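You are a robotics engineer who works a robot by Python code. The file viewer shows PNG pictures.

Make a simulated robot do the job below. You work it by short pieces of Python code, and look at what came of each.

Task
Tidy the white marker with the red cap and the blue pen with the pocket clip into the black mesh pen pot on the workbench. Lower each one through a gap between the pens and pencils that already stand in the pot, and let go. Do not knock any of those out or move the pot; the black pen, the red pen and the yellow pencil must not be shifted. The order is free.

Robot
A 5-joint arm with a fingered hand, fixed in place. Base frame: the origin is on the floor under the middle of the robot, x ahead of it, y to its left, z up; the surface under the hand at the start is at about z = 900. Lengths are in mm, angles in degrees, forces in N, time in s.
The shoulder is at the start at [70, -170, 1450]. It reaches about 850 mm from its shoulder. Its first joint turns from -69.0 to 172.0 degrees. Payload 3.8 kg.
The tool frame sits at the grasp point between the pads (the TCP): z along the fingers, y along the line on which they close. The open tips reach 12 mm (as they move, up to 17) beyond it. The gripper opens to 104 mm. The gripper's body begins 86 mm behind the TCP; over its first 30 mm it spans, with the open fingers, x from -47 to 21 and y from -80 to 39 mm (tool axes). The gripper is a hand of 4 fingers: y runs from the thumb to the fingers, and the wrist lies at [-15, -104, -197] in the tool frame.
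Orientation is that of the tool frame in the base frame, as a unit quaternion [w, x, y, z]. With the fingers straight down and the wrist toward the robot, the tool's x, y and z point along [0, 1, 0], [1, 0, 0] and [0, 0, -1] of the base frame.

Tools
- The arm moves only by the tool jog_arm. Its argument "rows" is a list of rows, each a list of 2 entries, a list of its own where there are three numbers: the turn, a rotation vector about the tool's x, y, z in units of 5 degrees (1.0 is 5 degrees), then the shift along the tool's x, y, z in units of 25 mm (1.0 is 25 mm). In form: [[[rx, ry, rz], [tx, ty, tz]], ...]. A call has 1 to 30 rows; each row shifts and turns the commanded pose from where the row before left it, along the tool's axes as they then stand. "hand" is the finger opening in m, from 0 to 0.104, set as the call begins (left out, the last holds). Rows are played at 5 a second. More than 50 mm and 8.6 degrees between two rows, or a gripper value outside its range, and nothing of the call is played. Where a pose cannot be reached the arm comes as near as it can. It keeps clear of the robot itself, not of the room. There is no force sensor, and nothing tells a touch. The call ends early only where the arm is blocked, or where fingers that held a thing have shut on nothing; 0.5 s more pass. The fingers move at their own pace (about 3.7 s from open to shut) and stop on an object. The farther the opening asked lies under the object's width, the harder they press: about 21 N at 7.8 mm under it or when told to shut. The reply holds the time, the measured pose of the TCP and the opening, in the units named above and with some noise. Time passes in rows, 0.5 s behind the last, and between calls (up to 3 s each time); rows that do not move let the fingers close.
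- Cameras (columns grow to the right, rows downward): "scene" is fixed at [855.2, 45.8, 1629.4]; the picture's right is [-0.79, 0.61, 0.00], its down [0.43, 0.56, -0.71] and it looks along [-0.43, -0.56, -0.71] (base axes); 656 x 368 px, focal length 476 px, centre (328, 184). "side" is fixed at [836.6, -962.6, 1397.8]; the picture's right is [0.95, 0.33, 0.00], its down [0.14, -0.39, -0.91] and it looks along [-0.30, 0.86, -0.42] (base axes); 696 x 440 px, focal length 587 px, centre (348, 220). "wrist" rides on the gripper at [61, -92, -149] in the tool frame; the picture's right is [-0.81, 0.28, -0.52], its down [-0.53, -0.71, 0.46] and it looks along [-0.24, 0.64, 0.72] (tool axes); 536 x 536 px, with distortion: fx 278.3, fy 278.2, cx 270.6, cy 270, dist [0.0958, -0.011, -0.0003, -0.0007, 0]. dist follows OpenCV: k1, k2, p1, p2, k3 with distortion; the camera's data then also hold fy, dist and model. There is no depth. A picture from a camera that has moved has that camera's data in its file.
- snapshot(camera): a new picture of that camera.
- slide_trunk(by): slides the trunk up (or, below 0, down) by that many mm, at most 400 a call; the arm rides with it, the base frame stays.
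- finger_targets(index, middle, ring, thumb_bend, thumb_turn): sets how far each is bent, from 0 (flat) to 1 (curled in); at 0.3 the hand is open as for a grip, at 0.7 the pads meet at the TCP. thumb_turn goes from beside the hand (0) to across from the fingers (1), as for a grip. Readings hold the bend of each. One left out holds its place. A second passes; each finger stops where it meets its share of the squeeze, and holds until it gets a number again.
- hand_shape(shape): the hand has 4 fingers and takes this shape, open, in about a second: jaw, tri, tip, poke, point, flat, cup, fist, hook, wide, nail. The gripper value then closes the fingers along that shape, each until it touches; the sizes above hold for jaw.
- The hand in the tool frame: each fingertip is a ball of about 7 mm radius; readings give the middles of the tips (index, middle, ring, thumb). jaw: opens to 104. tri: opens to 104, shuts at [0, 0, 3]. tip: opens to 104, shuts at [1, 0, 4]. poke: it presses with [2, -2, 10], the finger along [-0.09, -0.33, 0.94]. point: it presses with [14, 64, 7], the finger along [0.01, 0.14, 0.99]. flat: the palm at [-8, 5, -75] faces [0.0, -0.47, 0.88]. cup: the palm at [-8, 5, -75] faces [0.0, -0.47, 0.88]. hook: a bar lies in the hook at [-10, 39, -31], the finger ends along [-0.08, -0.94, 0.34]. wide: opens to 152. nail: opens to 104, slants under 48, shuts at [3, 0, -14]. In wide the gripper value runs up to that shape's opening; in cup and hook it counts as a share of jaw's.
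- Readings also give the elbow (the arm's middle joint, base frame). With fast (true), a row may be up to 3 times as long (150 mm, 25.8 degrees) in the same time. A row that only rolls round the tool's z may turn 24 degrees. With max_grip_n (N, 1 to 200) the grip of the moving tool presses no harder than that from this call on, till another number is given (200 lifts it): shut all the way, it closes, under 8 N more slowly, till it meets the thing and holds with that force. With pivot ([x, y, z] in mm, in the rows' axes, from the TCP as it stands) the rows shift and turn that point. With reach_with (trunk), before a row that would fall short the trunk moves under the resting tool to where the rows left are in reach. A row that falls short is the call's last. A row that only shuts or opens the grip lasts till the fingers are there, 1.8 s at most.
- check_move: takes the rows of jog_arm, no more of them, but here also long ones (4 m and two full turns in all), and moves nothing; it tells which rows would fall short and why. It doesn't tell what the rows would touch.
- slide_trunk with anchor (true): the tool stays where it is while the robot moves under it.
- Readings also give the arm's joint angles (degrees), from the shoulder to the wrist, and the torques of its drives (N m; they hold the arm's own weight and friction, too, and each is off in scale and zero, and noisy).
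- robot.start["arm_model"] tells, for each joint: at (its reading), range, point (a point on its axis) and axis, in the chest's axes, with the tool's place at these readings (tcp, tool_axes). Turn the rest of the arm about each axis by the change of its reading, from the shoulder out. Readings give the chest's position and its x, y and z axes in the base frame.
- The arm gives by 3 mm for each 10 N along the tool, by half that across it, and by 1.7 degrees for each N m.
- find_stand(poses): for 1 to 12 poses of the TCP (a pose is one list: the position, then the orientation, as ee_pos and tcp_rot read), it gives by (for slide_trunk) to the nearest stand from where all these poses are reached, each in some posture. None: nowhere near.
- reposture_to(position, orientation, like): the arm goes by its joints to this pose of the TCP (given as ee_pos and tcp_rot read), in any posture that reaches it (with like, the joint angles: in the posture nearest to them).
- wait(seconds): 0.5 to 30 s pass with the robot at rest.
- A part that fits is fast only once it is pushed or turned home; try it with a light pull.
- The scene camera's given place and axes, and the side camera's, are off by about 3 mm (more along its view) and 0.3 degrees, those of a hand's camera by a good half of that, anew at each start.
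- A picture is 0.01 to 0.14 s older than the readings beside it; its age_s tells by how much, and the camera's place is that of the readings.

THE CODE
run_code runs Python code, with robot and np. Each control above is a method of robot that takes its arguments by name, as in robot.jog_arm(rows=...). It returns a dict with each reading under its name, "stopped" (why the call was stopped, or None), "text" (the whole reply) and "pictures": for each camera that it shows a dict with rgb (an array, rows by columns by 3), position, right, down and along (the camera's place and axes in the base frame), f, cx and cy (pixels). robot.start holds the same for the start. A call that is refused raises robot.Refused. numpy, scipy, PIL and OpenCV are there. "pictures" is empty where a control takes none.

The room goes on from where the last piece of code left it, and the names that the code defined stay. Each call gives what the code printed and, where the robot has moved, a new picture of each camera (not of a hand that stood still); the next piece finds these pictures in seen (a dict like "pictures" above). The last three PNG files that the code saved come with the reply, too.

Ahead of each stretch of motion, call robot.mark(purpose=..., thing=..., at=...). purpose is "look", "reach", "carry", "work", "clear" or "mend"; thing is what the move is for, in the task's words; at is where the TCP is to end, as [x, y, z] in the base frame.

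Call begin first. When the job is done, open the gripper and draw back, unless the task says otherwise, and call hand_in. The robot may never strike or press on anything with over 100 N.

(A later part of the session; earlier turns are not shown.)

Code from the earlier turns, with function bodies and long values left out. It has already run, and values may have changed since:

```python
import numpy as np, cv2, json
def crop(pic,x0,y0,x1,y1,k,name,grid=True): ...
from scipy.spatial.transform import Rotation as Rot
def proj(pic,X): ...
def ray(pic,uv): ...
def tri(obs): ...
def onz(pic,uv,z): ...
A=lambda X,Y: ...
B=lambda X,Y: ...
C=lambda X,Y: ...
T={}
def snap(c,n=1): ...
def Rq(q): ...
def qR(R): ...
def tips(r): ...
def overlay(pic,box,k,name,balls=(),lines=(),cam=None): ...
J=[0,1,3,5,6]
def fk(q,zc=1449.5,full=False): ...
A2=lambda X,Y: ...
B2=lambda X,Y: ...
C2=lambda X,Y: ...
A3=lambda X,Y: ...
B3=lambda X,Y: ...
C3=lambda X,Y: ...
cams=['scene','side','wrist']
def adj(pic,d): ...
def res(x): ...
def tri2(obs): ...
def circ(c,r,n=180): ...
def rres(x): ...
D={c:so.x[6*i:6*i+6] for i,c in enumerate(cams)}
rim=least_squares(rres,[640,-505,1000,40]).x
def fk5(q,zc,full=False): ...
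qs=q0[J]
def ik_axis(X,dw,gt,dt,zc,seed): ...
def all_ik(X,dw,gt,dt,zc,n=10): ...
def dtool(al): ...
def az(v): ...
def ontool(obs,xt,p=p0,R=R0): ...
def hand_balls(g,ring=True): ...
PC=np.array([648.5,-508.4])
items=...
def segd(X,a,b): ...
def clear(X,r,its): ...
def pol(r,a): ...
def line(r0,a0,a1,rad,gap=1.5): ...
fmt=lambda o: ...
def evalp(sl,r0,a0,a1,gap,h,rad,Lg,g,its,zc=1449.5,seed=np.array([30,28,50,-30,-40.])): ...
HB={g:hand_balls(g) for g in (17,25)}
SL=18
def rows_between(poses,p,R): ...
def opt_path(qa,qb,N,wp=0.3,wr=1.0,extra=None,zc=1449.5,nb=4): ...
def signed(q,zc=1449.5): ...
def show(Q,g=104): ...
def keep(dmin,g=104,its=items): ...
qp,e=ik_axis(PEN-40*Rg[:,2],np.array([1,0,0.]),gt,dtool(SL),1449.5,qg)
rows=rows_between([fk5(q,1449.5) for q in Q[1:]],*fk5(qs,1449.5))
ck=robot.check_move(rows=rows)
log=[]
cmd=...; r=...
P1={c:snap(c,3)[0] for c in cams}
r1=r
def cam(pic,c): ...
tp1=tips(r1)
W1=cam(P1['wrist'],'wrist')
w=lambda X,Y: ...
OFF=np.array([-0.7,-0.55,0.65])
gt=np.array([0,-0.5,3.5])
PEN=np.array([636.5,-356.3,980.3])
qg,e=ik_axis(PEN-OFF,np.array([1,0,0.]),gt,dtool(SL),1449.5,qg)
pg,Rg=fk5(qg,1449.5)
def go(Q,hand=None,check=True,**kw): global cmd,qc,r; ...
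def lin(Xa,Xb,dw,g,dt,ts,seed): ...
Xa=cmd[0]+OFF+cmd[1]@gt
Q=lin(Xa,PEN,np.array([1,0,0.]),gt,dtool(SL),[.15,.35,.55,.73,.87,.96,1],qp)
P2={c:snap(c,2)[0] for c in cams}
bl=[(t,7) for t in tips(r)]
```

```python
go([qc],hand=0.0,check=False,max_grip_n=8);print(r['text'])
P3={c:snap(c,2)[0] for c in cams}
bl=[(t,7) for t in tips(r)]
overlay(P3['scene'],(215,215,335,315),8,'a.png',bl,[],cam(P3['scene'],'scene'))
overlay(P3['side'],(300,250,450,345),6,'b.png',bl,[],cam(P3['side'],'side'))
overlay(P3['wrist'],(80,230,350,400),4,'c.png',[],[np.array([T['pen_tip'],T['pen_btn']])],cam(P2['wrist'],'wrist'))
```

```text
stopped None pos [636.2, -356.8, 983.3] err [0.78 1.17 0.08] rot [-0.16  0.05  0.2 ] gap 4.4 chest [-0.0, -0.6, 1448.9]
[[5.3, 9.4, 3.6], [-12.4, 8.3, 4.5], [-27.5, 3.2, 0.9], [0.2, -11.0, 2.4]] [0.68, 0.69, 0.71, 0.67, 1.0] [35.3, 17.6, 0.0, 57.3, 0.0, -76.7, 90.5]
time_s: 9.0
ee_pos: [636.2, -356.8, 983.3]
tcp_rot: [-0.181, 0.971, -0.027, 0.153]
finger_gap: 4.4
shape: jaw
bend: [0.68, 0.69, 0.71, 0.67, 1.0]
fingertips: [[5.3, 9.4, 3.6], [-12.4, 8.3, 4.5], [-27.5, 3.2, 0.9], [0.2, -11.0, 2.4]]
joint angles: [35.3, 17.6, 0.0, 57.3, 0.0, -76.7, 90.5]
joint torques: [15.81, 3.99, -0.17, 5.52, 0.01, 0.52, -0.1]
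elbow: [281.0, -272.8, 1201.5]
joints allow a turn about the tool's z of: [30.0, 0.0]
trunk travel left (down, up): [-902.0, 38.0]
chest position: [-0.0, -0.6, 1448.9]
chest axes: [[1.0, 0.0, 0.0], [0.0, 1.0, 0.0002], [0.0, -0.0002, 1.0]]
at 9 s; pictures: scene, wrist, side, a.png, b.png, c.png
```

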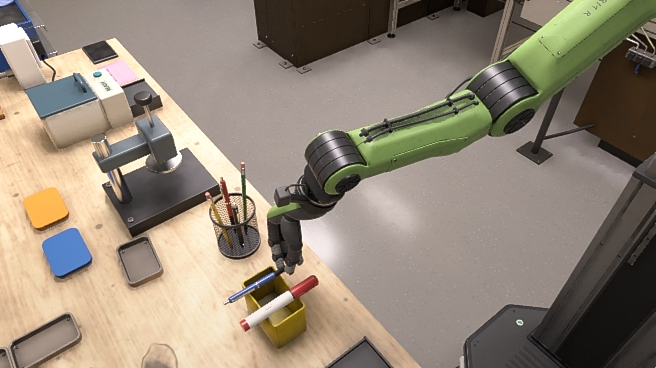

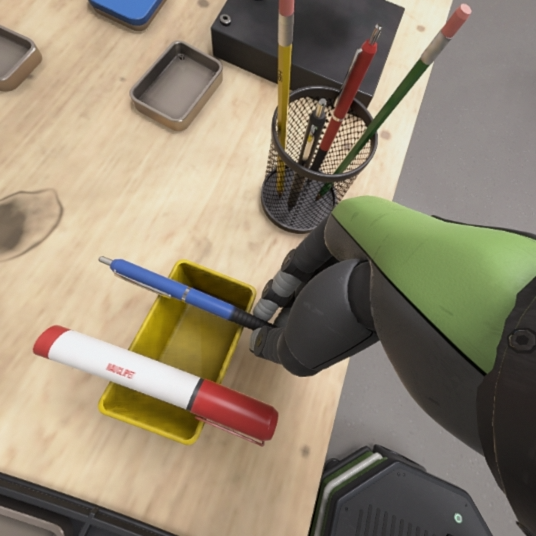

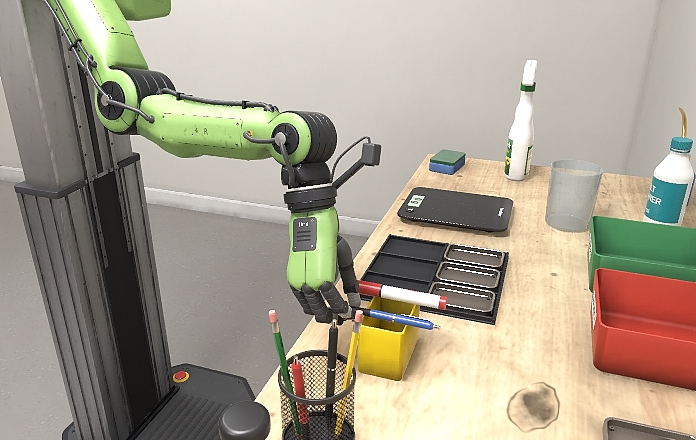

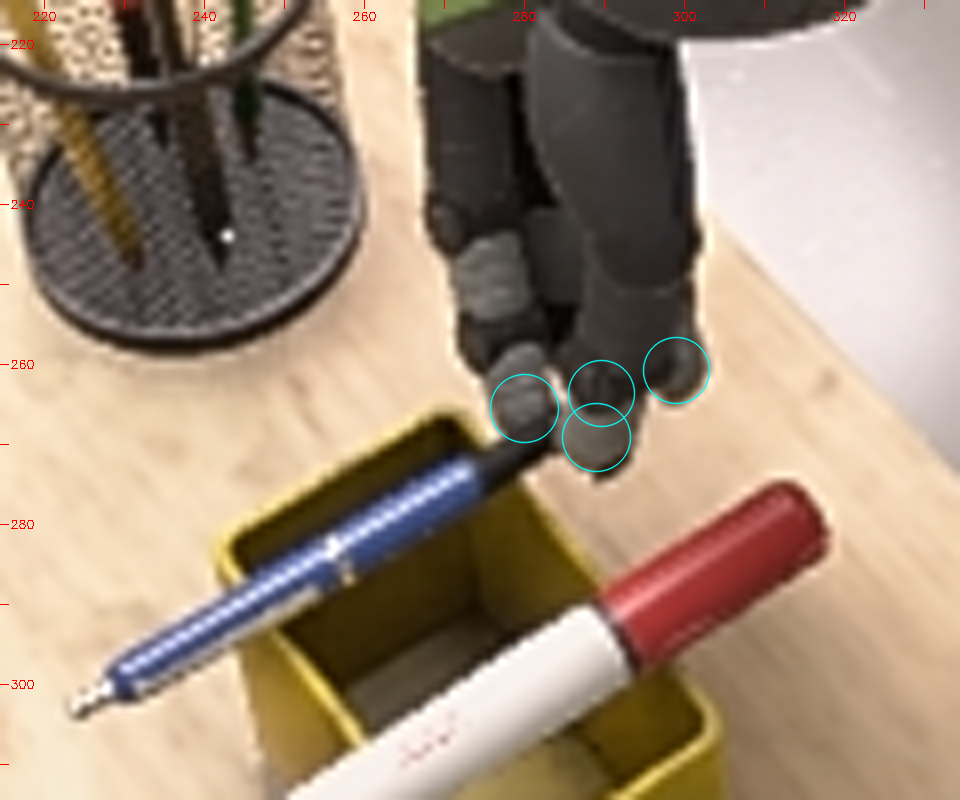

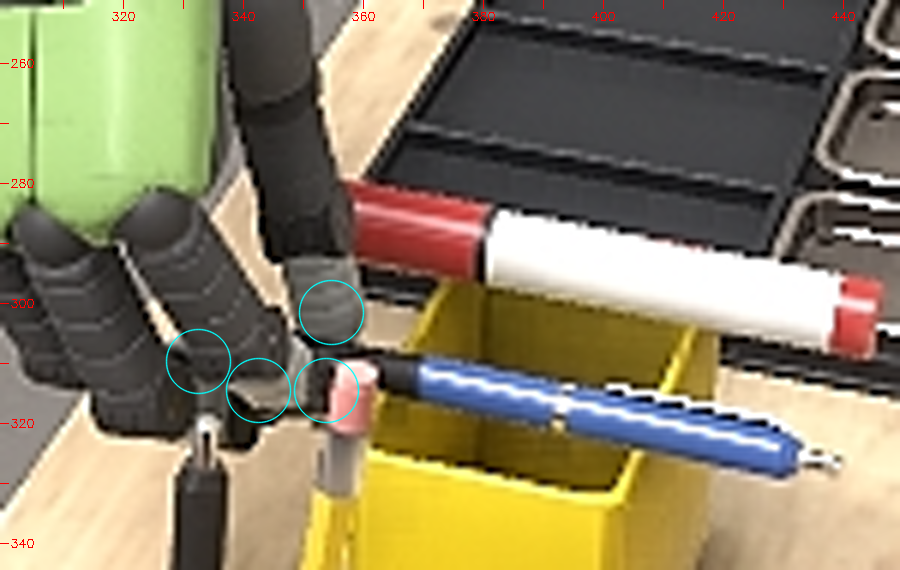

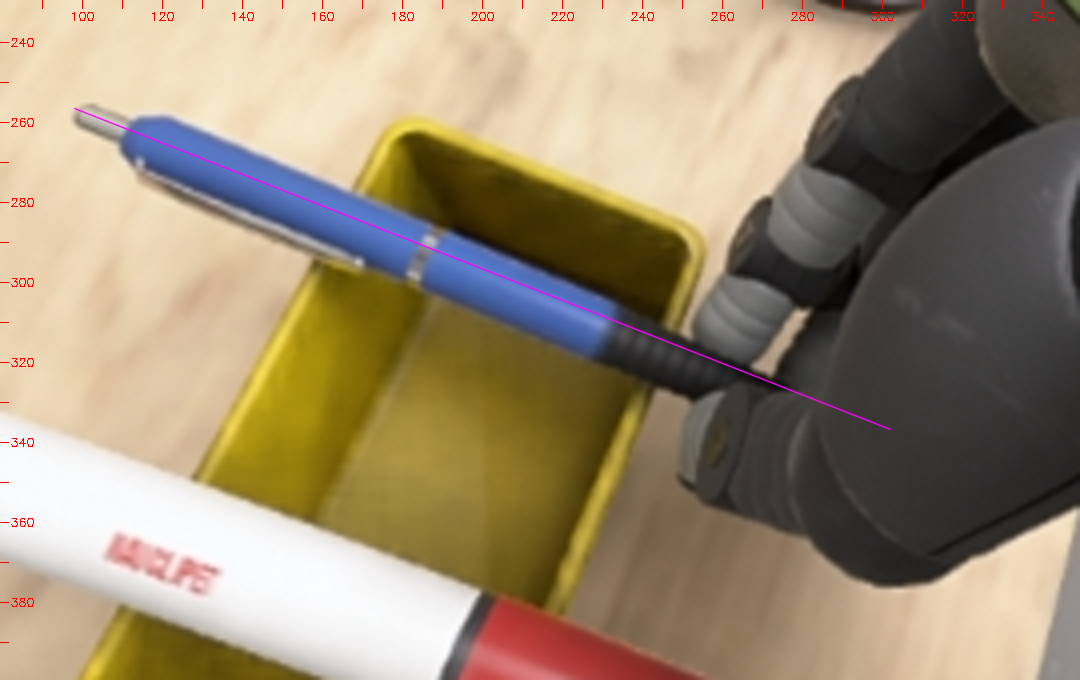

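```python
dtp=dtool(SL);gtp=np.array([0,-1,3.3]);LP=114.5
bP,uP=line(6,139,140,4.5,2.0)
qa,e=ik_axis(bP+uP*(LP+112)-OFF,-uP,gtp,dtp,1449.5,np.array([12,28,60,10,-58.]));print(qa,e,fk5(qa,1449.5)[0])
qe,e=ik_axis(bP+uP*(LP+5)-OFF,-uP,gtp,dtp,1449.5,qa)
Q=[];q=qc
for dz,dx,ang in [(3,0,0),(9,0,0),(18,-1,0),(30,-2,1),(43,-4,3),(55,-6,6)]:
    a=np.radians(ang);q,e=ik_axis(PEN+[dx,-dz*0.12,dz]-OFF,np.array([np.cos(a),0,-np.sin(a)]),gt,dtp,1449.5,q);Q.append(q)
robot.mark(purpose='carry',thing='blue pen with the pocket clip',at=[float(v) for v in fk5(qe,1449.5)[0]])
go(Q)
P4={c:snap(c,2)[0] for c in cams};r4=r
crop(P4['scene'],205,170,335,315,7,'a.png')
crop(P4['side'],290,220,450,345,6,'b.png')
crop(P4['wrist'],80,230,350,400,4,'c.png');
```

```text
[ -0.19  39.79  85.04   2.06 -48.64] 7.39154973330271e-13 [ 597.18 -463.17 1121.12]
stopped None pos [633.2, -364.1, 1037.3] err [ 3.47  0.48 -1.01] rot [ 0.05 -0.16  0.04] gap 4.0 chest [0.4, -0.6, 1448.9]
[[5.3, 9.4, 3.6], [-11.3, 8.2, 4.0], [-27.5, 2.3, 0.3], [0.2, -11.0, 2.4]] [0.69, 0.7, 0.71, 0.67, 1.0] [40.2, 19.0, 0.0, 60.5, 0.0, -90.3, 87.0]
at 11 s; pictures: scene, wrist, side, a.png, b.png, c.png
```

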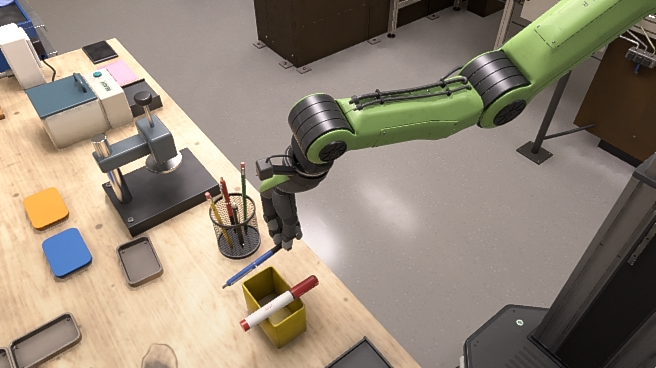

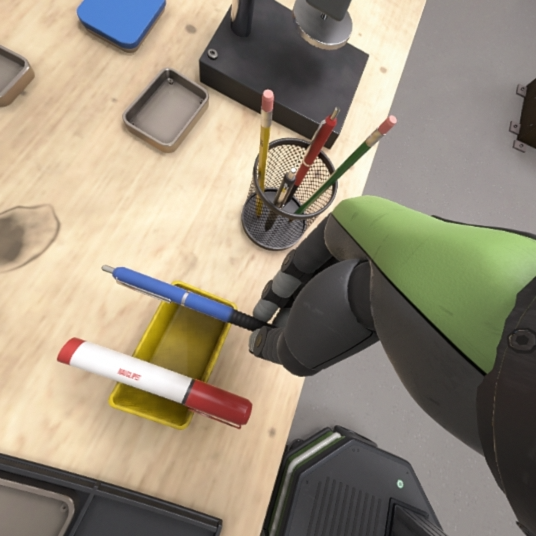

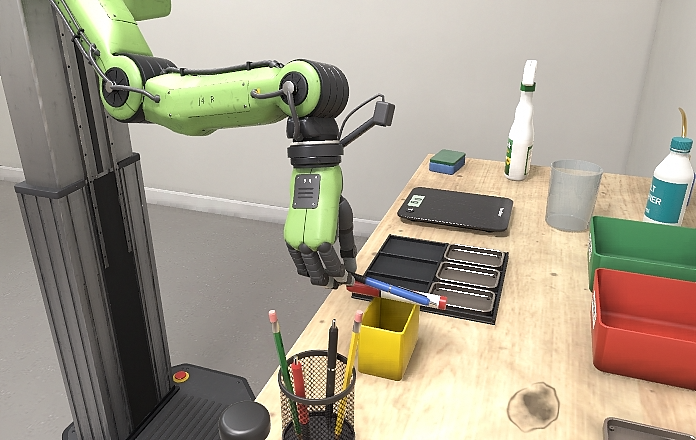

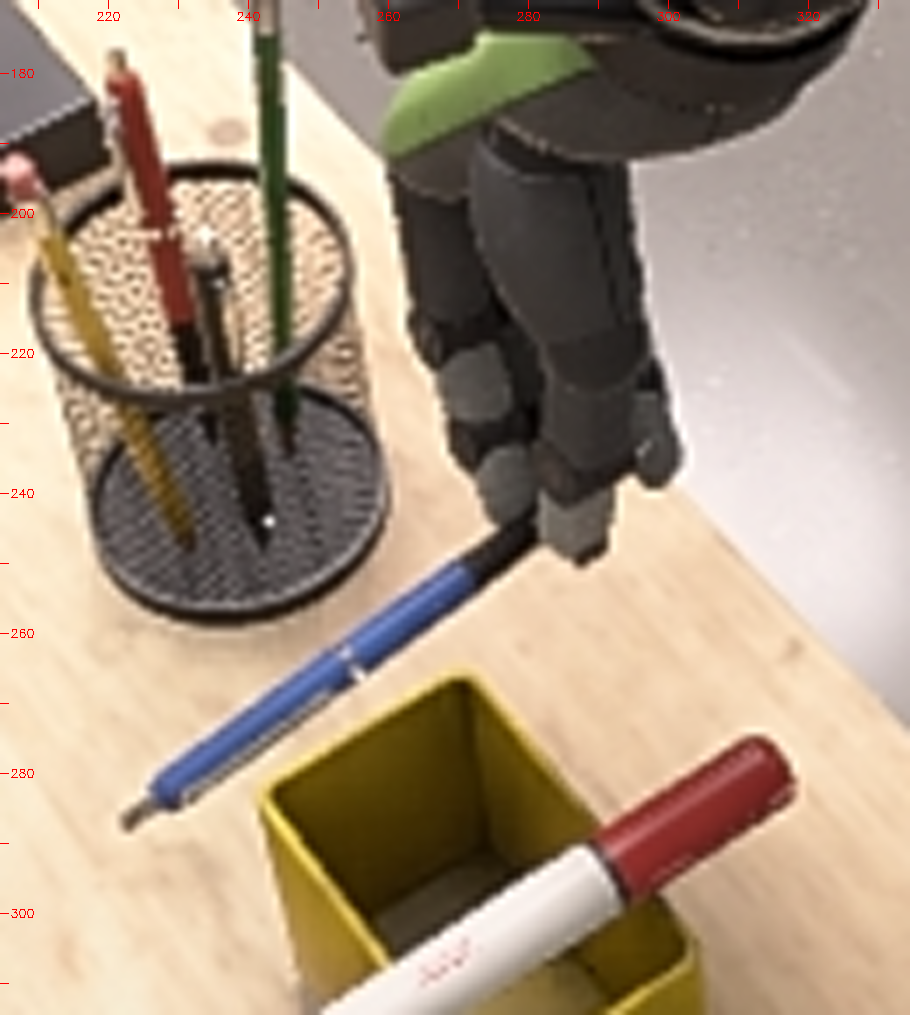

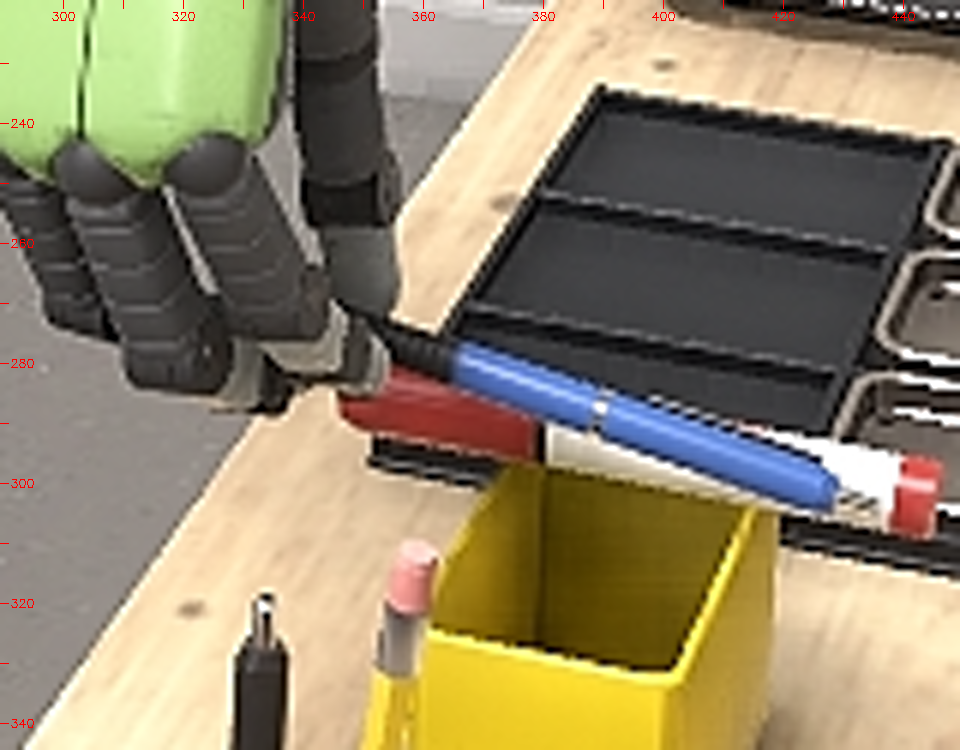

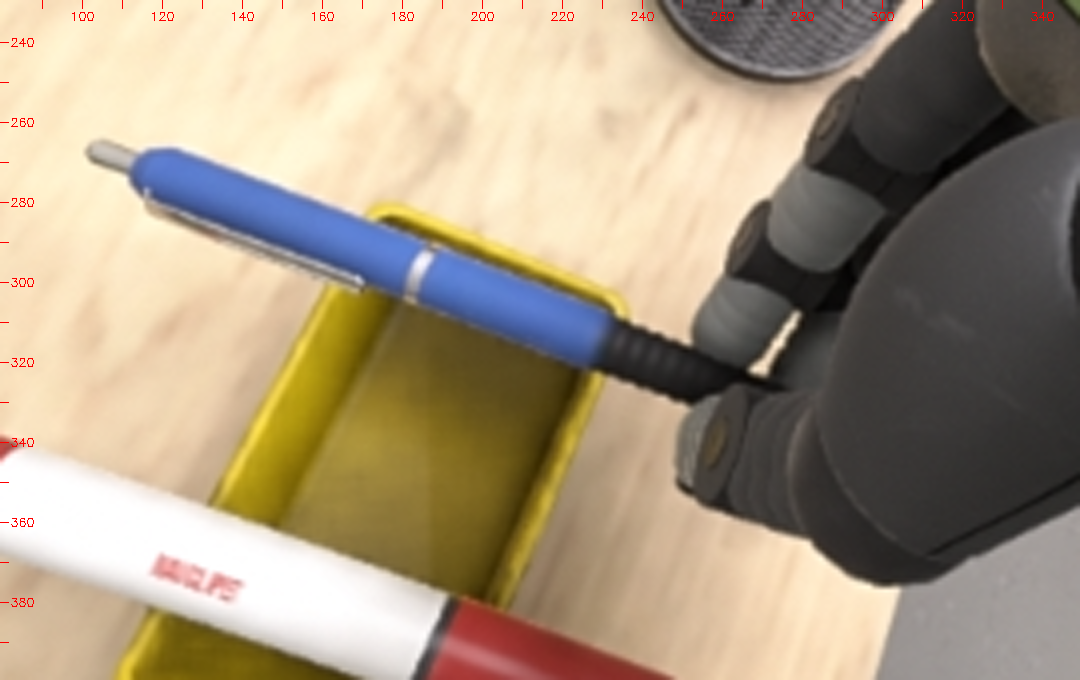

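```python
def q5(r): return np.array(r['joint angles'])[J]
for rr in log: print(q5(rr),np.array(rr['ee_pos'])-fk5(q5(rr),1449.5)[0],rr['chest position'])
print(qc)
def tri3(PP,sc=None,sd=None,wr=None):
    o=[(cam(PP[c],c),np.array(uv)) for c,uv in zip(cams,(sc,sd,wr)) if uv is not None];return tri(o)
f=lambda x0,y0,k:(lambda X,Y:(x0+X/k,y0+Y/k))
a_,b_,c_=f(205,170,7),f(290,220,6),f(80,230,4)
Rm=Rq(r['tcp_rot']);pm=np.array(r['ee_pos'])
M={}
for n,o in {'btn':(a_(122,826),b_(876,507),c_(87,146)),'ring':(a_(350,664),b_(600,410),c_(420,275)),'blk':(a_(469,572),b_(455,360),c_(606,343))}.items():
    X,e=tri3(P4,*o);M[n]=Rm.T@(X-pm);print(n,X,e,M[n])
d=M['btn']-M['blk'];print(np.linalg.norm(d));d/=np.linalg.norm(d);print(d,np.degrees(np.arctan2(d[2],d[0])),M['btn']-d*114.5)
```

```text
[ 32.9  19.9  67.8 -84.6  90.1] [-1.45 -0.83 -1.12] [-0.4, -0.4, 1448.4]
[ 35.3  17.6  57.3 -76.7  90.5] [-0.64  0.16 -1.42] [-0.0, -0.6, 1448.9]
[ 35.3  17.6  57.3 -76.7  90.5] [-0.64 -0.04 -1.22] [-0.0, -0.6, 1448.9]
[ 40.2  19.   60.5 -90.3  87. ] [ 1.36 -0.04 -1.67] [0.4, -0.6, 1448.9]
[ 39.91  19.02  60.76 -90.37  87.09]
btn [ 745.18 -362.38 1014.87] [array([-0.2,  0. ]), array([ 0.5, -0.2]), array([1.6, 0.3])] [104.79   2.48  45.37]
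ring [ 687.24 -361.42 1024.89] [array([ 0.1, -0.1]), array([0.4, 0. ]), array([0.6, 0. ])] [50.06  0.05 23.99]
blk [ 655.36 -361.84 1030.94] [array([0.2, 0.1]), array([-0.3, -0.1]), array([-0.4, -0.6])] [20.16 -0.6  11.39]
91.24537387039007
[0.93 0.03 0.37] 21.87079021441517 [-1.41 -1.38  2.74]
at 11 s; pictures: none, as the robot has not moved
```

```python
dtp=d.copy();gtp=np.array([-0.5,-1.3,3.0])
OFF=np.array([0.8,-0.2,0.0])
qa,e=ik_axis(bP+uP*(LP+116)-OFF,-uP,gtp,dtp,1449.5,qa);print(qa,e)
HB[8]=hand_balls(8)
obst=dict(items,marker=(T['mk_cap'],T['mk_end'],10),box=(np.array([680,-365,950.]),np.array([680,-295,950.]),42),press=(np.array([686,-720,900.]),np.array([686,-720,1130.]),45))
def held(g,dt,L,rad,top=25): return np.array([[*(g+dt*t),rad] for t in np.linspace(-top,L,15)])
def keep2(hb,ob,its,dh,do):
    def ex(q,p,R):
        o=[]
        for n,(a,b) in enumerate(zip(p,R)):
            k=min(1,0.55+0.15*(len(p)-1-n))
            o+=[max(0,k*dh-min(clear(a+hb[::3,:3]@b.T,hb[::3,3],its).values())),max(0,k*do-min(clear(a+ob[:,:3]@b.T,ob[:,3],its).values()))]
        return 0.8*np.array(o)
    return ex
def show2(Q,hb,ob,its):
    pr=None
    for q in Q:
        p,R,jp=fk5(q,1449.5,True);c1=clear(p+hb[:,:3]@R.T,hb[:,3],its);c2=clear(p+ob[:,:3]@R.T,ob[:,3],its)
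        st='' if pr is None else 'step %.0f mm %.1f deg'%(np.linalg.norm(p-pr[0]),np.degrees(Rot.from_matrix(pr[1].T@R).magnitude()))
        k1=min(c1,key=c1.get);k2=min(c2,key=c2.get)
        print(q.round(0),p.round(0),(p+R@ob[-1,:3]).round(0),'sg %.0f sw %.0f'%signed(q),'hand %s %.0f obj %s %.0f'%(k1,c1[k1],k2,c2[k2]),st);pr=(p,R)
def retime(Q,N,ease=0.15):
    from scipy.interpolate import CubicSpline
    t=(np.arange(N)+0.5)/N;v=np.minimum(1,np.minimum(t,1-t)/ease+0.15);u=np.concatenate([[0],np.cumsum(v)/v.sum()])
    return CubicSpline(np.linspace(0,1,len(Q)),Q)(u)
ob=held(gtp,dtp,LP,4.5)
Q=retime(opt_path(qc,qa,20,0.3,0.6,keep2(HB[8],ob,obst,40,32)),25)
show2(Q,HB[8],ob,obst)
print(robot.check_move(rows=rows_between([fk5(q,1449.5) for q in Q[1:]],*cmd))['text'])
```

```text
[ -0.28  40.34  89.71  -7.46 -46.41] 2.170420988875935e-13
[ 40.  19.  61. -90.  87.] [ 630. -364. 1038.] [ 743. -363. 1015.] sg -57 sw 15 hand box 42 obj box 29 
[ 39.  19.  61. -90.  85.] [ 631. -366. 1038.] [ 744. -361. 1016.] sg -56 sw 16 hand box 43 obj box 30 step 2 mm 2.1 deg
[ 39.  20.  63. -88.  82.] [ 632. -370. 1040.] [ 745. -358. 1020.] sg -54 sw 16 hand box 44 obj box 32 step 4 mm 4.1 deg
[ 37.  20.  65. -86.  77.] [ 634. -375. 1043.] [ 745. -353. 1024.] sg -50 sw 17 hand box 47 obj box 36 step 6 mm 6.1 deg
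[ 35.  21.  68. -83.  71.] [ 635. -381. 1047.] [ 744. -348. 1029.] sg -45 sw 18 hand blk 44 obj box 41 step 8 mm 7.6 deg
[ 34.  22.  70. -79.  65.] [ 637. -387. 1051.] [ 742. -343. 1034.] sg -41 sw 19 hand blk 41 obj box 45 step 8 mm 7.8 deg
[ 32.  23.  73. -76.  59.] [ 638. -393. 1057.] [ 738. -339. 1038.] sg -36 sw 21 hand blk 41 obj marker 48 step 8 mm 7.9 deg
[ 30.  24.  76. -73.  53.] [ 639. -399. 1062.] [ 733. -336. 1041.] sg -31 sw 22 hand blk 41 obj marker 50 step 8 mm 8.0 deg
[ 28.  24.  78. -69.  47.] [ 639. -404. 1068.] [ 727. -333. 1043.] sg -26 sw 23 hand blk 40 obj marker 50 step 8 mm 8.0 deg
[ 26.  25.  80. -65.  41.] [ 639. -409. 1074.] [ 719. -332. 1043.] sg -21 sw 25 hand blk 40 obj marker 50 step 7 mm 8.0 deg
[ 24.  26.  82. -62.  35.] [ 639. -414. 1079.] [ 712. -333. 1042.] sg -16 sw 26 hand blk 39 obj marker 49 step 7 mm 8.0 deg
[ 23.  27.  84. -58.  30.] [ 638. -418. 1084.] [ 704. -335. 1039.] sg -12 sw 27 hand blk 41 obj box 46 step 7 mm 7.9 deg
[ 21.  28.  85. -54.  24.] [ 637. -423. 1089.] [ 696. -339. 1036.] sg -7 sw 29 hand blk 45 obj box 41 step 7 mm 7.9 deg
[ 19.  29.  86. -50.  18.] [ 636. -428. 1094.] [ 688. -345. 1033.] sg -2 sw 31 hand blk 51 obj box 37 step 7 mm 7.9 deg
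[ 17.  30.  88. -46.  12.] [ 634. -432. 1100.] [ 680. -353. 1030.] sg 2 sw 32 hand blk 56 obj box 33 step 7 mm 8.0 deg
[ 15.  31.  89. -42.   6.] [ 632. -436. 1106.] [ 673. -361. 1028.] sg 7 sw 34 hand blk 58 obj box 32 step 8 mm 8.1 deg
[ 14.  32.  90. -38.   1.] [ 630. -439. 1113.] [ 666. -371. 1027.] sg 12 sw 36 hand blk 62 obj box 32 step 8 mm 8.2 deg
[ 12.  33.  91. -34.  -5.] [ 628. -441. 1120.] [ 660. -382. 1026.] sg 16 sw 38 hand blk 68 obj box 34 step 8 mm 8.2 deg
[ 10.  34.  92. -30. -11.] [ 624. -443. 1126.] [ 654. -394. 1026.] sg 21 sw 40 hand blk 74 obj box 39 step 7 mm 8.2 deg
[  8.  36.  93. -26. -17.] [ 621. -445. 1130.] [ 648. -407. 1025.] sg 25 sw 42 hand grn 74 obj box 45 step 6 mm 8.2 deg
[  6.  37.  93. -22. -23.] [ 616. -447. 1133.] [ 642. -422. 1023.] sg 29 sw 44 hand grn 73 obj blk 41 step 6 mm 8.0 deg
[  4.  38.  92. -18. -30.] [ 611. -450. 1133.] [ 636. -438. 1021.] sg 33 sw 47 hand grn 71 obj blk 32 step 6 mm 7.9 deg
[  2.  39.  92. -14. -36.] [ 606. -455. 1131.] [ 630. -455. 1018.] sg 37 sw 49 hand grn 67 obj rim 23 step 7 mm 7.8 deg
[  1.  40.  91. -11. -41.] [ 601. -459. 1128.] [ 625. -470. 1016.] sg 39 sw 51 hand grn 63 obj rim 16 step 7 mm 6.3 deg
[  0.  40.  90.  -9. -45.] [ 597. -461. 1126.] [ 622. -480. 1015.] sg 41 sw 52 hand grn 61 obj rim 14 step 5 mm 4.2 deg
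[ -0.  40.  90.  -7. -46.] [ 595. -463. 1125.] [ 620. -485. 1015.] sg 42 sw 53 hand grn 60 obj rim 14 step 3 mm 2.2 deg
every row is in reach
fingertips at the last pose, as now bent (base frame): [[603.0, -459.0, 1120.0], [604.0, -460.0, 1136.0], [599.0, -463.0, 1154.0], [590.0, -473.0, 1126.0]]
at 11 s; pictures: scene, wrist, side
```

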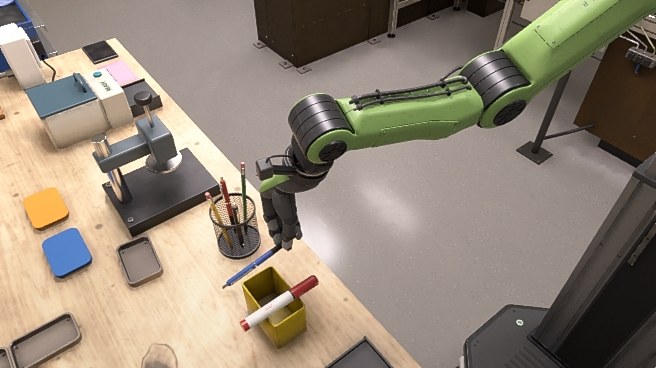

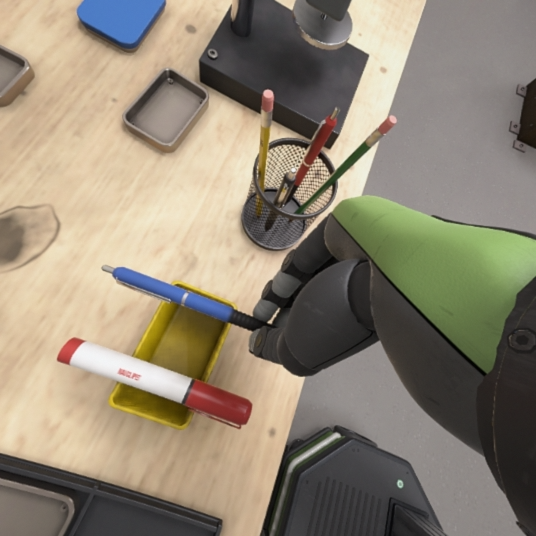

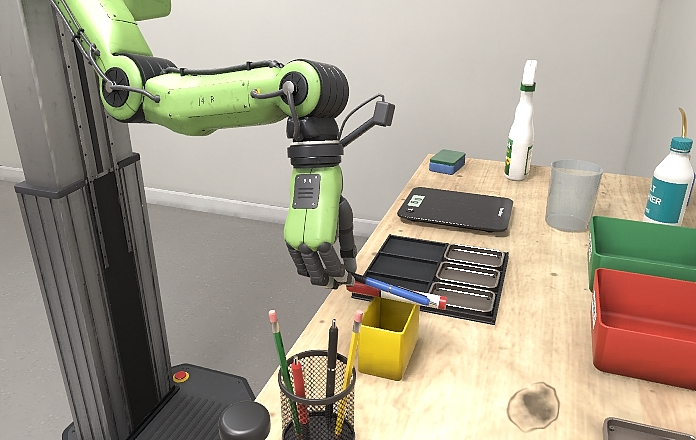

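```python
Q=retime(opt_path(qc,qa,20,0.3,0.6,keep2(HB[8],ob,obst,40,32)),28)
go(list(Q[1:]));print(qc)
P5={c:snap(c,2)[0] for c in cams};r5=r
Rm=Rq(r['tcp_rot']);pm=np.array(r['ee_pos'])
Lp=[np.array([pm+Rm@(gtp-25*dtp),pm+Rm@(gtp+LP*dtp)])]
overlay(P5['scene'],(195,100,375,265),6,'a.png',[],Lp,cam(P5['scene'],'scene'))
overlay(P5['side'],(190,190,380,410),5,'b.png',[],Lp,cam(P5['side'],'side'))
overlay(P5['wrist'],(0,200,350,400),3,'c.png',[],Lp,cam(P5['wrist'],'wrist'))
```

```text
stopped None pos [594.0, -463.0, 1126.5] err [-2.23 -0.1   1.2 ] rot [ 0.24  0.24 -0.35] gap 2.5 chest [0.1, -0.7, 1448.9]
[[5.3, 9.4, 3.6], [-11.3, 8.2, 4.0], [-27.5, 2.3, 0.3], [0.2, -11.0, 2.4]] [0.68, 0.69, 0.71, 0.68, 1.0] [-0.3, 40.6, 0.0, 90.2, 0.0, -8.2, -45.9]
[ -0.28  40.34  89.71  -7.46 -46.41]
at 17 s; pictures: scene, wrist, side, a.png, b.png, c.png
```

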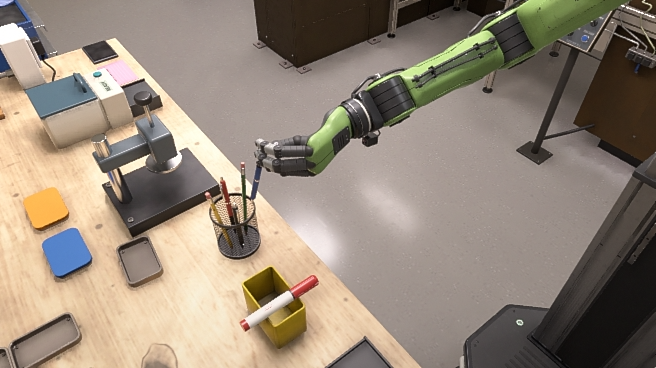

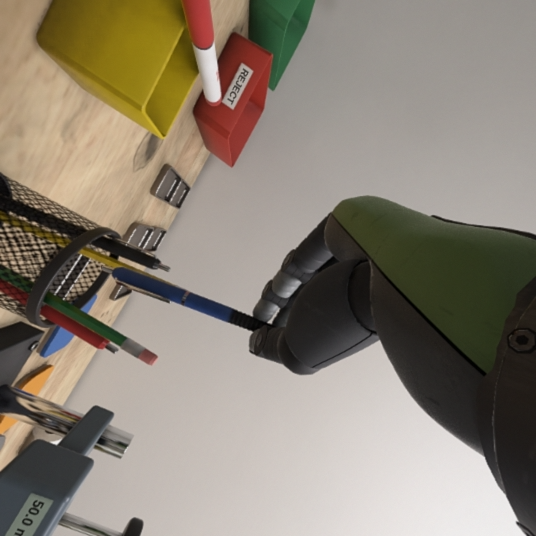

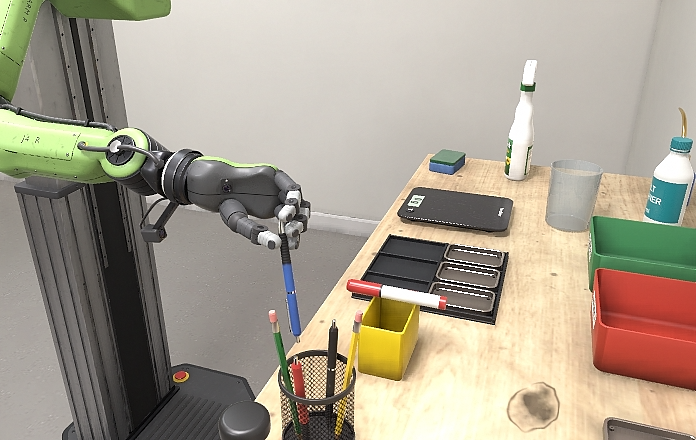

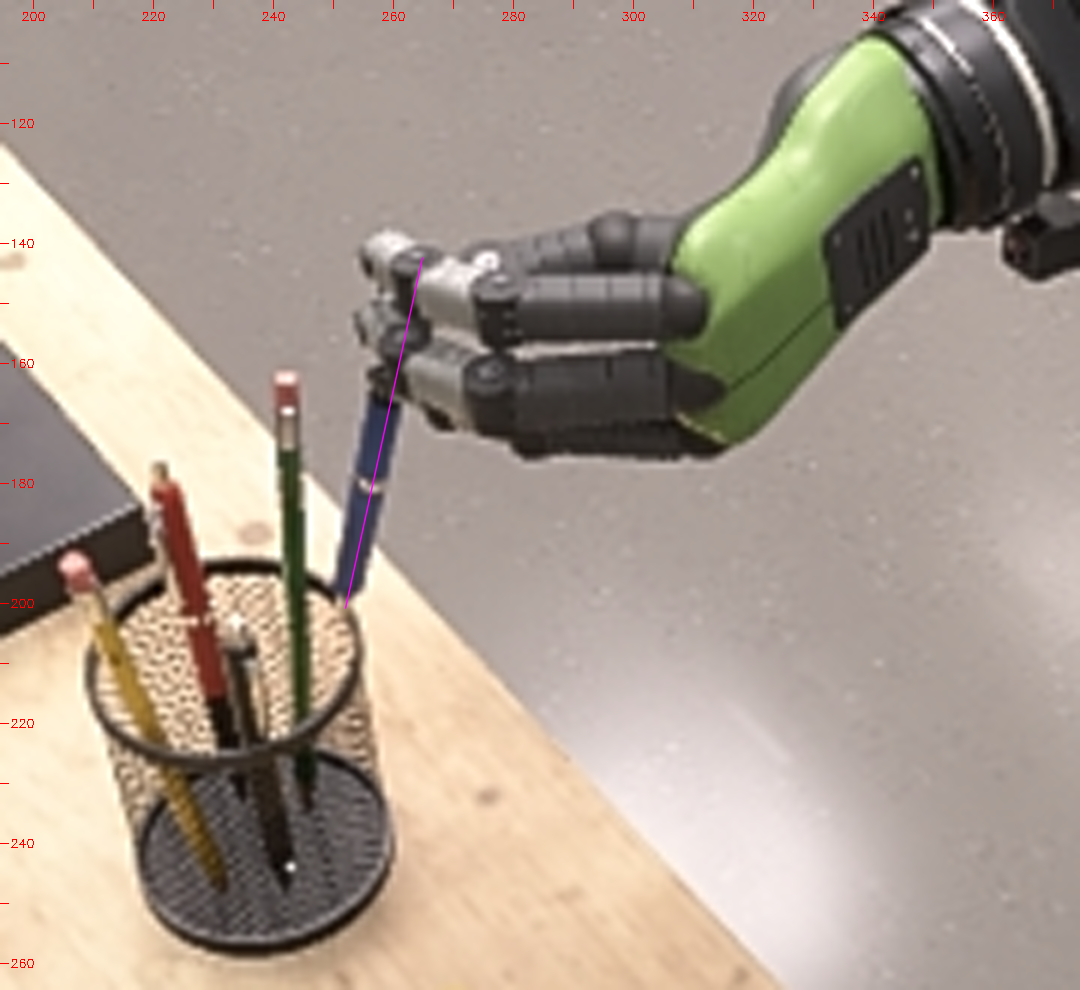

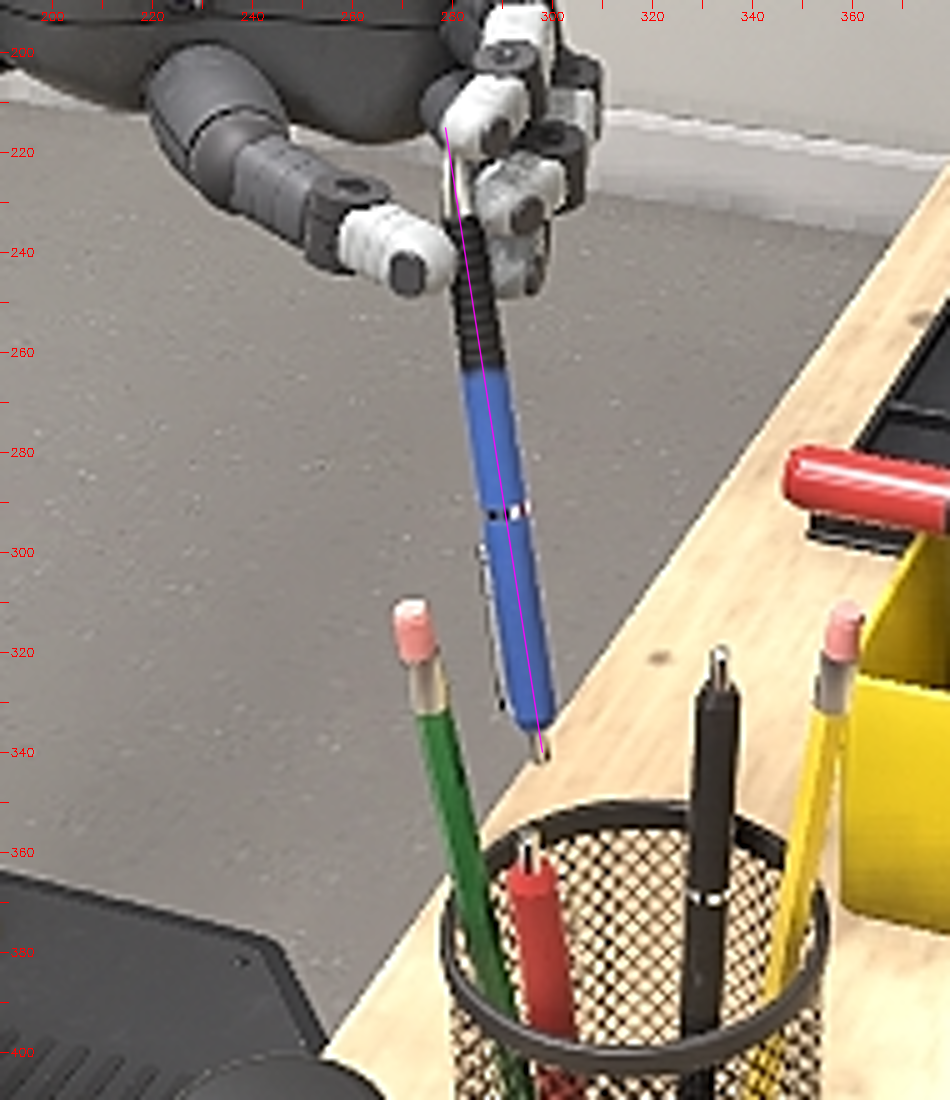

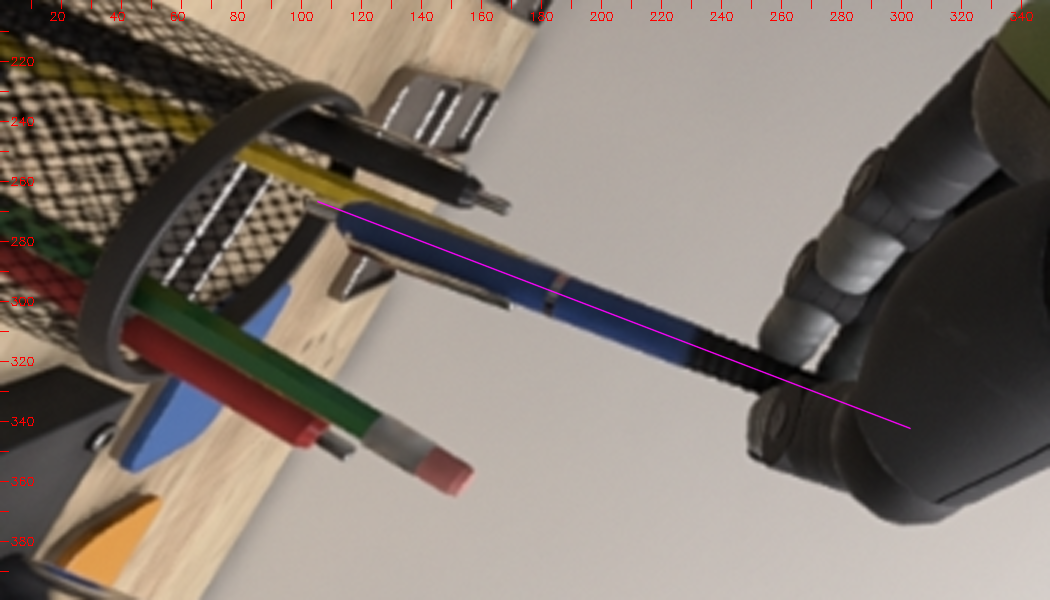

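```python
a_,b_,c_=f(195,100,6),f(190,190,5),f(0,200,3)
Wd={}
for n,o in {'btn':(a_(346,611),b_(542,762),c_(304,205)),'ring':(a_(370,485),b_(507,511),c_(556,295)),'blk':(None,b_(483,368),c_(696,348))}.items():
    X,e=tri3(P5,*o);Wd[n]=X;print(n,X,e,Rm.T@(X-pm))
print('check',[ (k,proj(cam(P5['wrist'],'wrist'),T[k])[0]-c_(*uv)) for k,uv in [('blk_top',(509,208)),('red_top',(350,453)),('grn_top',(462,480))]])
u=Wd['blk']-Wd['btn'];print(np.linalg.norm(u));u/=np.linalg.norm(u);print(u,uP)
print('btn radius',np.linalg.norm(Wd['btn'][:2]-PC),az(Wd['btn'][:2]-PC))
# pen in the commanded tool frame
OFF=np.zeros(3)
dtp=cmd[1].T@(-u);LP=116.;gtp=cmd[1].T@(Wd['btn']+u*LP-cmd[0]);print(dtp,gtp)
def ins(hs,ins_,b,u,g,dt,L,a,seed):
    Q=[];rad=np.array([np.cos(np.radians(a)),np.sin(np.radians(a)),0])
    for h,i in zip(hs,ins_):
        seed,e=ik_axis(b+u*(L+h)-rad*i-OFF,-u,g,dt,1449.5,seed);assert e<.3;Q.append(seed)
    return Q
Q=ins([112,105,96,86,76,66,56,46,37,30,26],[2,4,4.5,4.5,4.5,4.5,4,4,3,2.5,2],bP,uP,gtp,dtp,LP,140,qc)
ob=held(gtp,dtp,LP,4.5);ob=np.array([[*(gtp+dtp*t),4.5] for t in np.linspace(-25,LP,60)])
show2([qc]+Q,HB[8],ob,obst)
```

```text
btn [ 617.66 -486.11 1014.04] [array([-0.3, -0.1]), array([-0.5,  0.1]), array([ 0.3, -1. ])] [107.55   1.57  46.6 ]
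ring [ 608.11 -476.   1069.81] [array([-0.1, -0.9]), array([ 0.4, -0. ]), array([-0.9, -1.8])] [53.89  1.27 26.  ]
blk [ 601.89 -471.84 1102.36] [array([ 0.2, -1. ]), array([-1.7,  0.1])] [22.53 -0.63 14.66]
check [('blk_top', array([-1.15,  1.  ])), ('red_top', array([-1.96, -1.35])), ('grn_top', array([0.42, 0.46]))]
90.85275928247384
[-0.17  0.16  0.97] [-0.2   0.17  0.97]
btn radius 38.051184770227856 144.135329619749
[0.94 0.02 0.35] [-2.04 -2.48  4.83]
[ -0.  40.  90.  -7. -46.] [ 595. -463. 1125.] [ 618. -486. 1014.] sg 42 sw 53 hand grn 60 obj rim 13 
[  0.  40.  87.  -4. -48.] [ 597. -462. 1121.] [ 623. -487. 1011.] sg 45 sw 53 hand grn 57 obj rim 11 step 4 mm 2.0 deg
[  1.  39.  85.  -3. -49.] [ 600. -465. 1115.] [ 626. -489. 1004.] sg 45 sw 51 hand grn 50 obj rim 7 step 8 mm 0.6 deg
[  2.  37.  83.  -1. -50.] [ 603. -467. 1106.] [ 628. -491.  996.] sg 45 sw 50 hand grn 43 obj rim 6 step 9 mm 0.4 deg
[  3.  36.  81.   0. -51.] [ 605. -468. 1096.] [ 630. -493.  986.] sg 45 sw 49 hand grn 36 obj rim 6 step 10 mm 0.4 deg
[  4.  35.  78.   2. -52.] [ 607. -470. 1087.] [ 632. -495.  976.] sg 45 sw 48 hand grn 31 obj rim 6 step 10 mm 0.4 deg
[  5.  34.  76.   4. -53.] [ 609. -472. 1077.] [ 634. -496.  967.] sg 45 sw 46 hand grn 27 obj rim 6 step 10 mm 0.4 deg
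[  5.  33.  73.   5. -54.] [ 611. -473. 1067.] [ 636. -498.  957.] sg 45 sw 45 hand grn 26 obj rim 6 step 10 mm 0.3 deg
[  7.  32.  70.   7. -55.] [ 613. -475. 1058.] [ 638. -499.  947.] sg 46 sw 44 hand blk 20 obj rim 6 step 10 mm 0.4 deg
[  7.  31.  67.   9. -56.] [ 614. -476. 1049.] [ 639. -500.  939.] sg 46 sw 43 hand blk 19 obj rim 5 step 9 mm 0.3 deg
[  8.  30.  65.  10. -57.] [ 615. -476. 1042.] [ 640. -501.  932.] sg 46 sw 43 hand blk 17 obj rim 4 step 7 mm 0.3 deg
[  9.  30.  64.  11. -57.] [ 615. -477. 1038.] [ 640. -501.  928.] sg 46 sw 42 hand blk 17 obj rim 4 step 4 mm 0.1 deg
at 17 s; pictures: none, as the robot has not moved
```

```python
dtp=np.array([0.932,0.022,0.362]);dtp/=np.linalg.norm(dtp);gtp=cmd[1].T@(Wd['btn']-cmd[0])-LP*dtp;print(gtp)
bP,uP=line(7,139,139,4.5,1.5)
Q=ins([113,106,96,85,74,63,52,41,31,22,14,8,5,4],[2,4,4.5,4.5,4.5,4.5,4,4,3,2.5,1.5,.5,0,0],bP,uP,gtp,dtp,LP,139,qc)
ob=np.array([[*(gtp+dtp*t),4.5] for t in np.linspace(-25,LP,60)])
show2(Q[-4:],HB[8],ob,obst)
go(Q)
P6={c:snap(c,2)[0] for c in cams};r6=r
Lp=[np.array([cmd[0]+cmd[1]@(gtp-25*dtp),cmd[0]+cmd[1]@(gtp+LP*dtp)])]
bl=[(T[k],1) for k in ['yel_top','grn_top','red_top','blk_top']]
overlay(P6['scene'],(195,150,325,270),8,'a.png',bl,Lp,cam(P6['scene'],'scene'))
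overlay(P6['side'],(230,280,380,440),6,'b.png',bl,Lp,cam(P6['side'],'side'))
overlay(P6['wrist'],(60,180,400,480),3,'c.png',bl,Lp,cam(P6['wrist'],'wrist'))
```

```text
[-1.34 -2.36  2.98]
[ 10.  29.  61.  11. -58.] [ 619. -479. 1028.] [ 642. -502.  917.] sg 45 sw 41 hand blk 13 obj rim 3 
[ 11.  29.  59.  13. -58.] [ 619. -479. 1022.] [ 642. -503.  911.] sg 45 sw 40 hand rim 12 obj rim 2 step 6 mm 0.2 deg
[ 11.  28.  58.  13. -58.] [ 619. -480. 1019.] [ 642. -503.  908.] sg 45 sw 40 hand rim 9 obj rim 1 step 3 mm 0.1 deg
[ 11.  28.  58.  13. -58.] [ 619. -480. 1018.] [ 642. -503.  907.] sg 45 sw 40 hand rim 8 obj rim 1 step 1 mm 0.0 deg
stopped None pos [618.3, -480.5, 1019.2] err [-1.2  -0.78  1.22] rot [-0.23  0.03  0.05] gap 2.5 chest [-0.0, -0.6, 1448.9]
[[5.3, 9.4, 3.6], [-11.3, 8.2, 4.0], [-27.5, 2.3, 0.3], [0.2, -11.0, 2.4]] [0.68, 0.69, 0.71, 0.68, 1.0] [11.2, 28.3, 0.0, 58.3, 0.0, 13.3, -58.4]
at 20 s; pictures: scene, wrist, side, a.png, b.png, c.png
```

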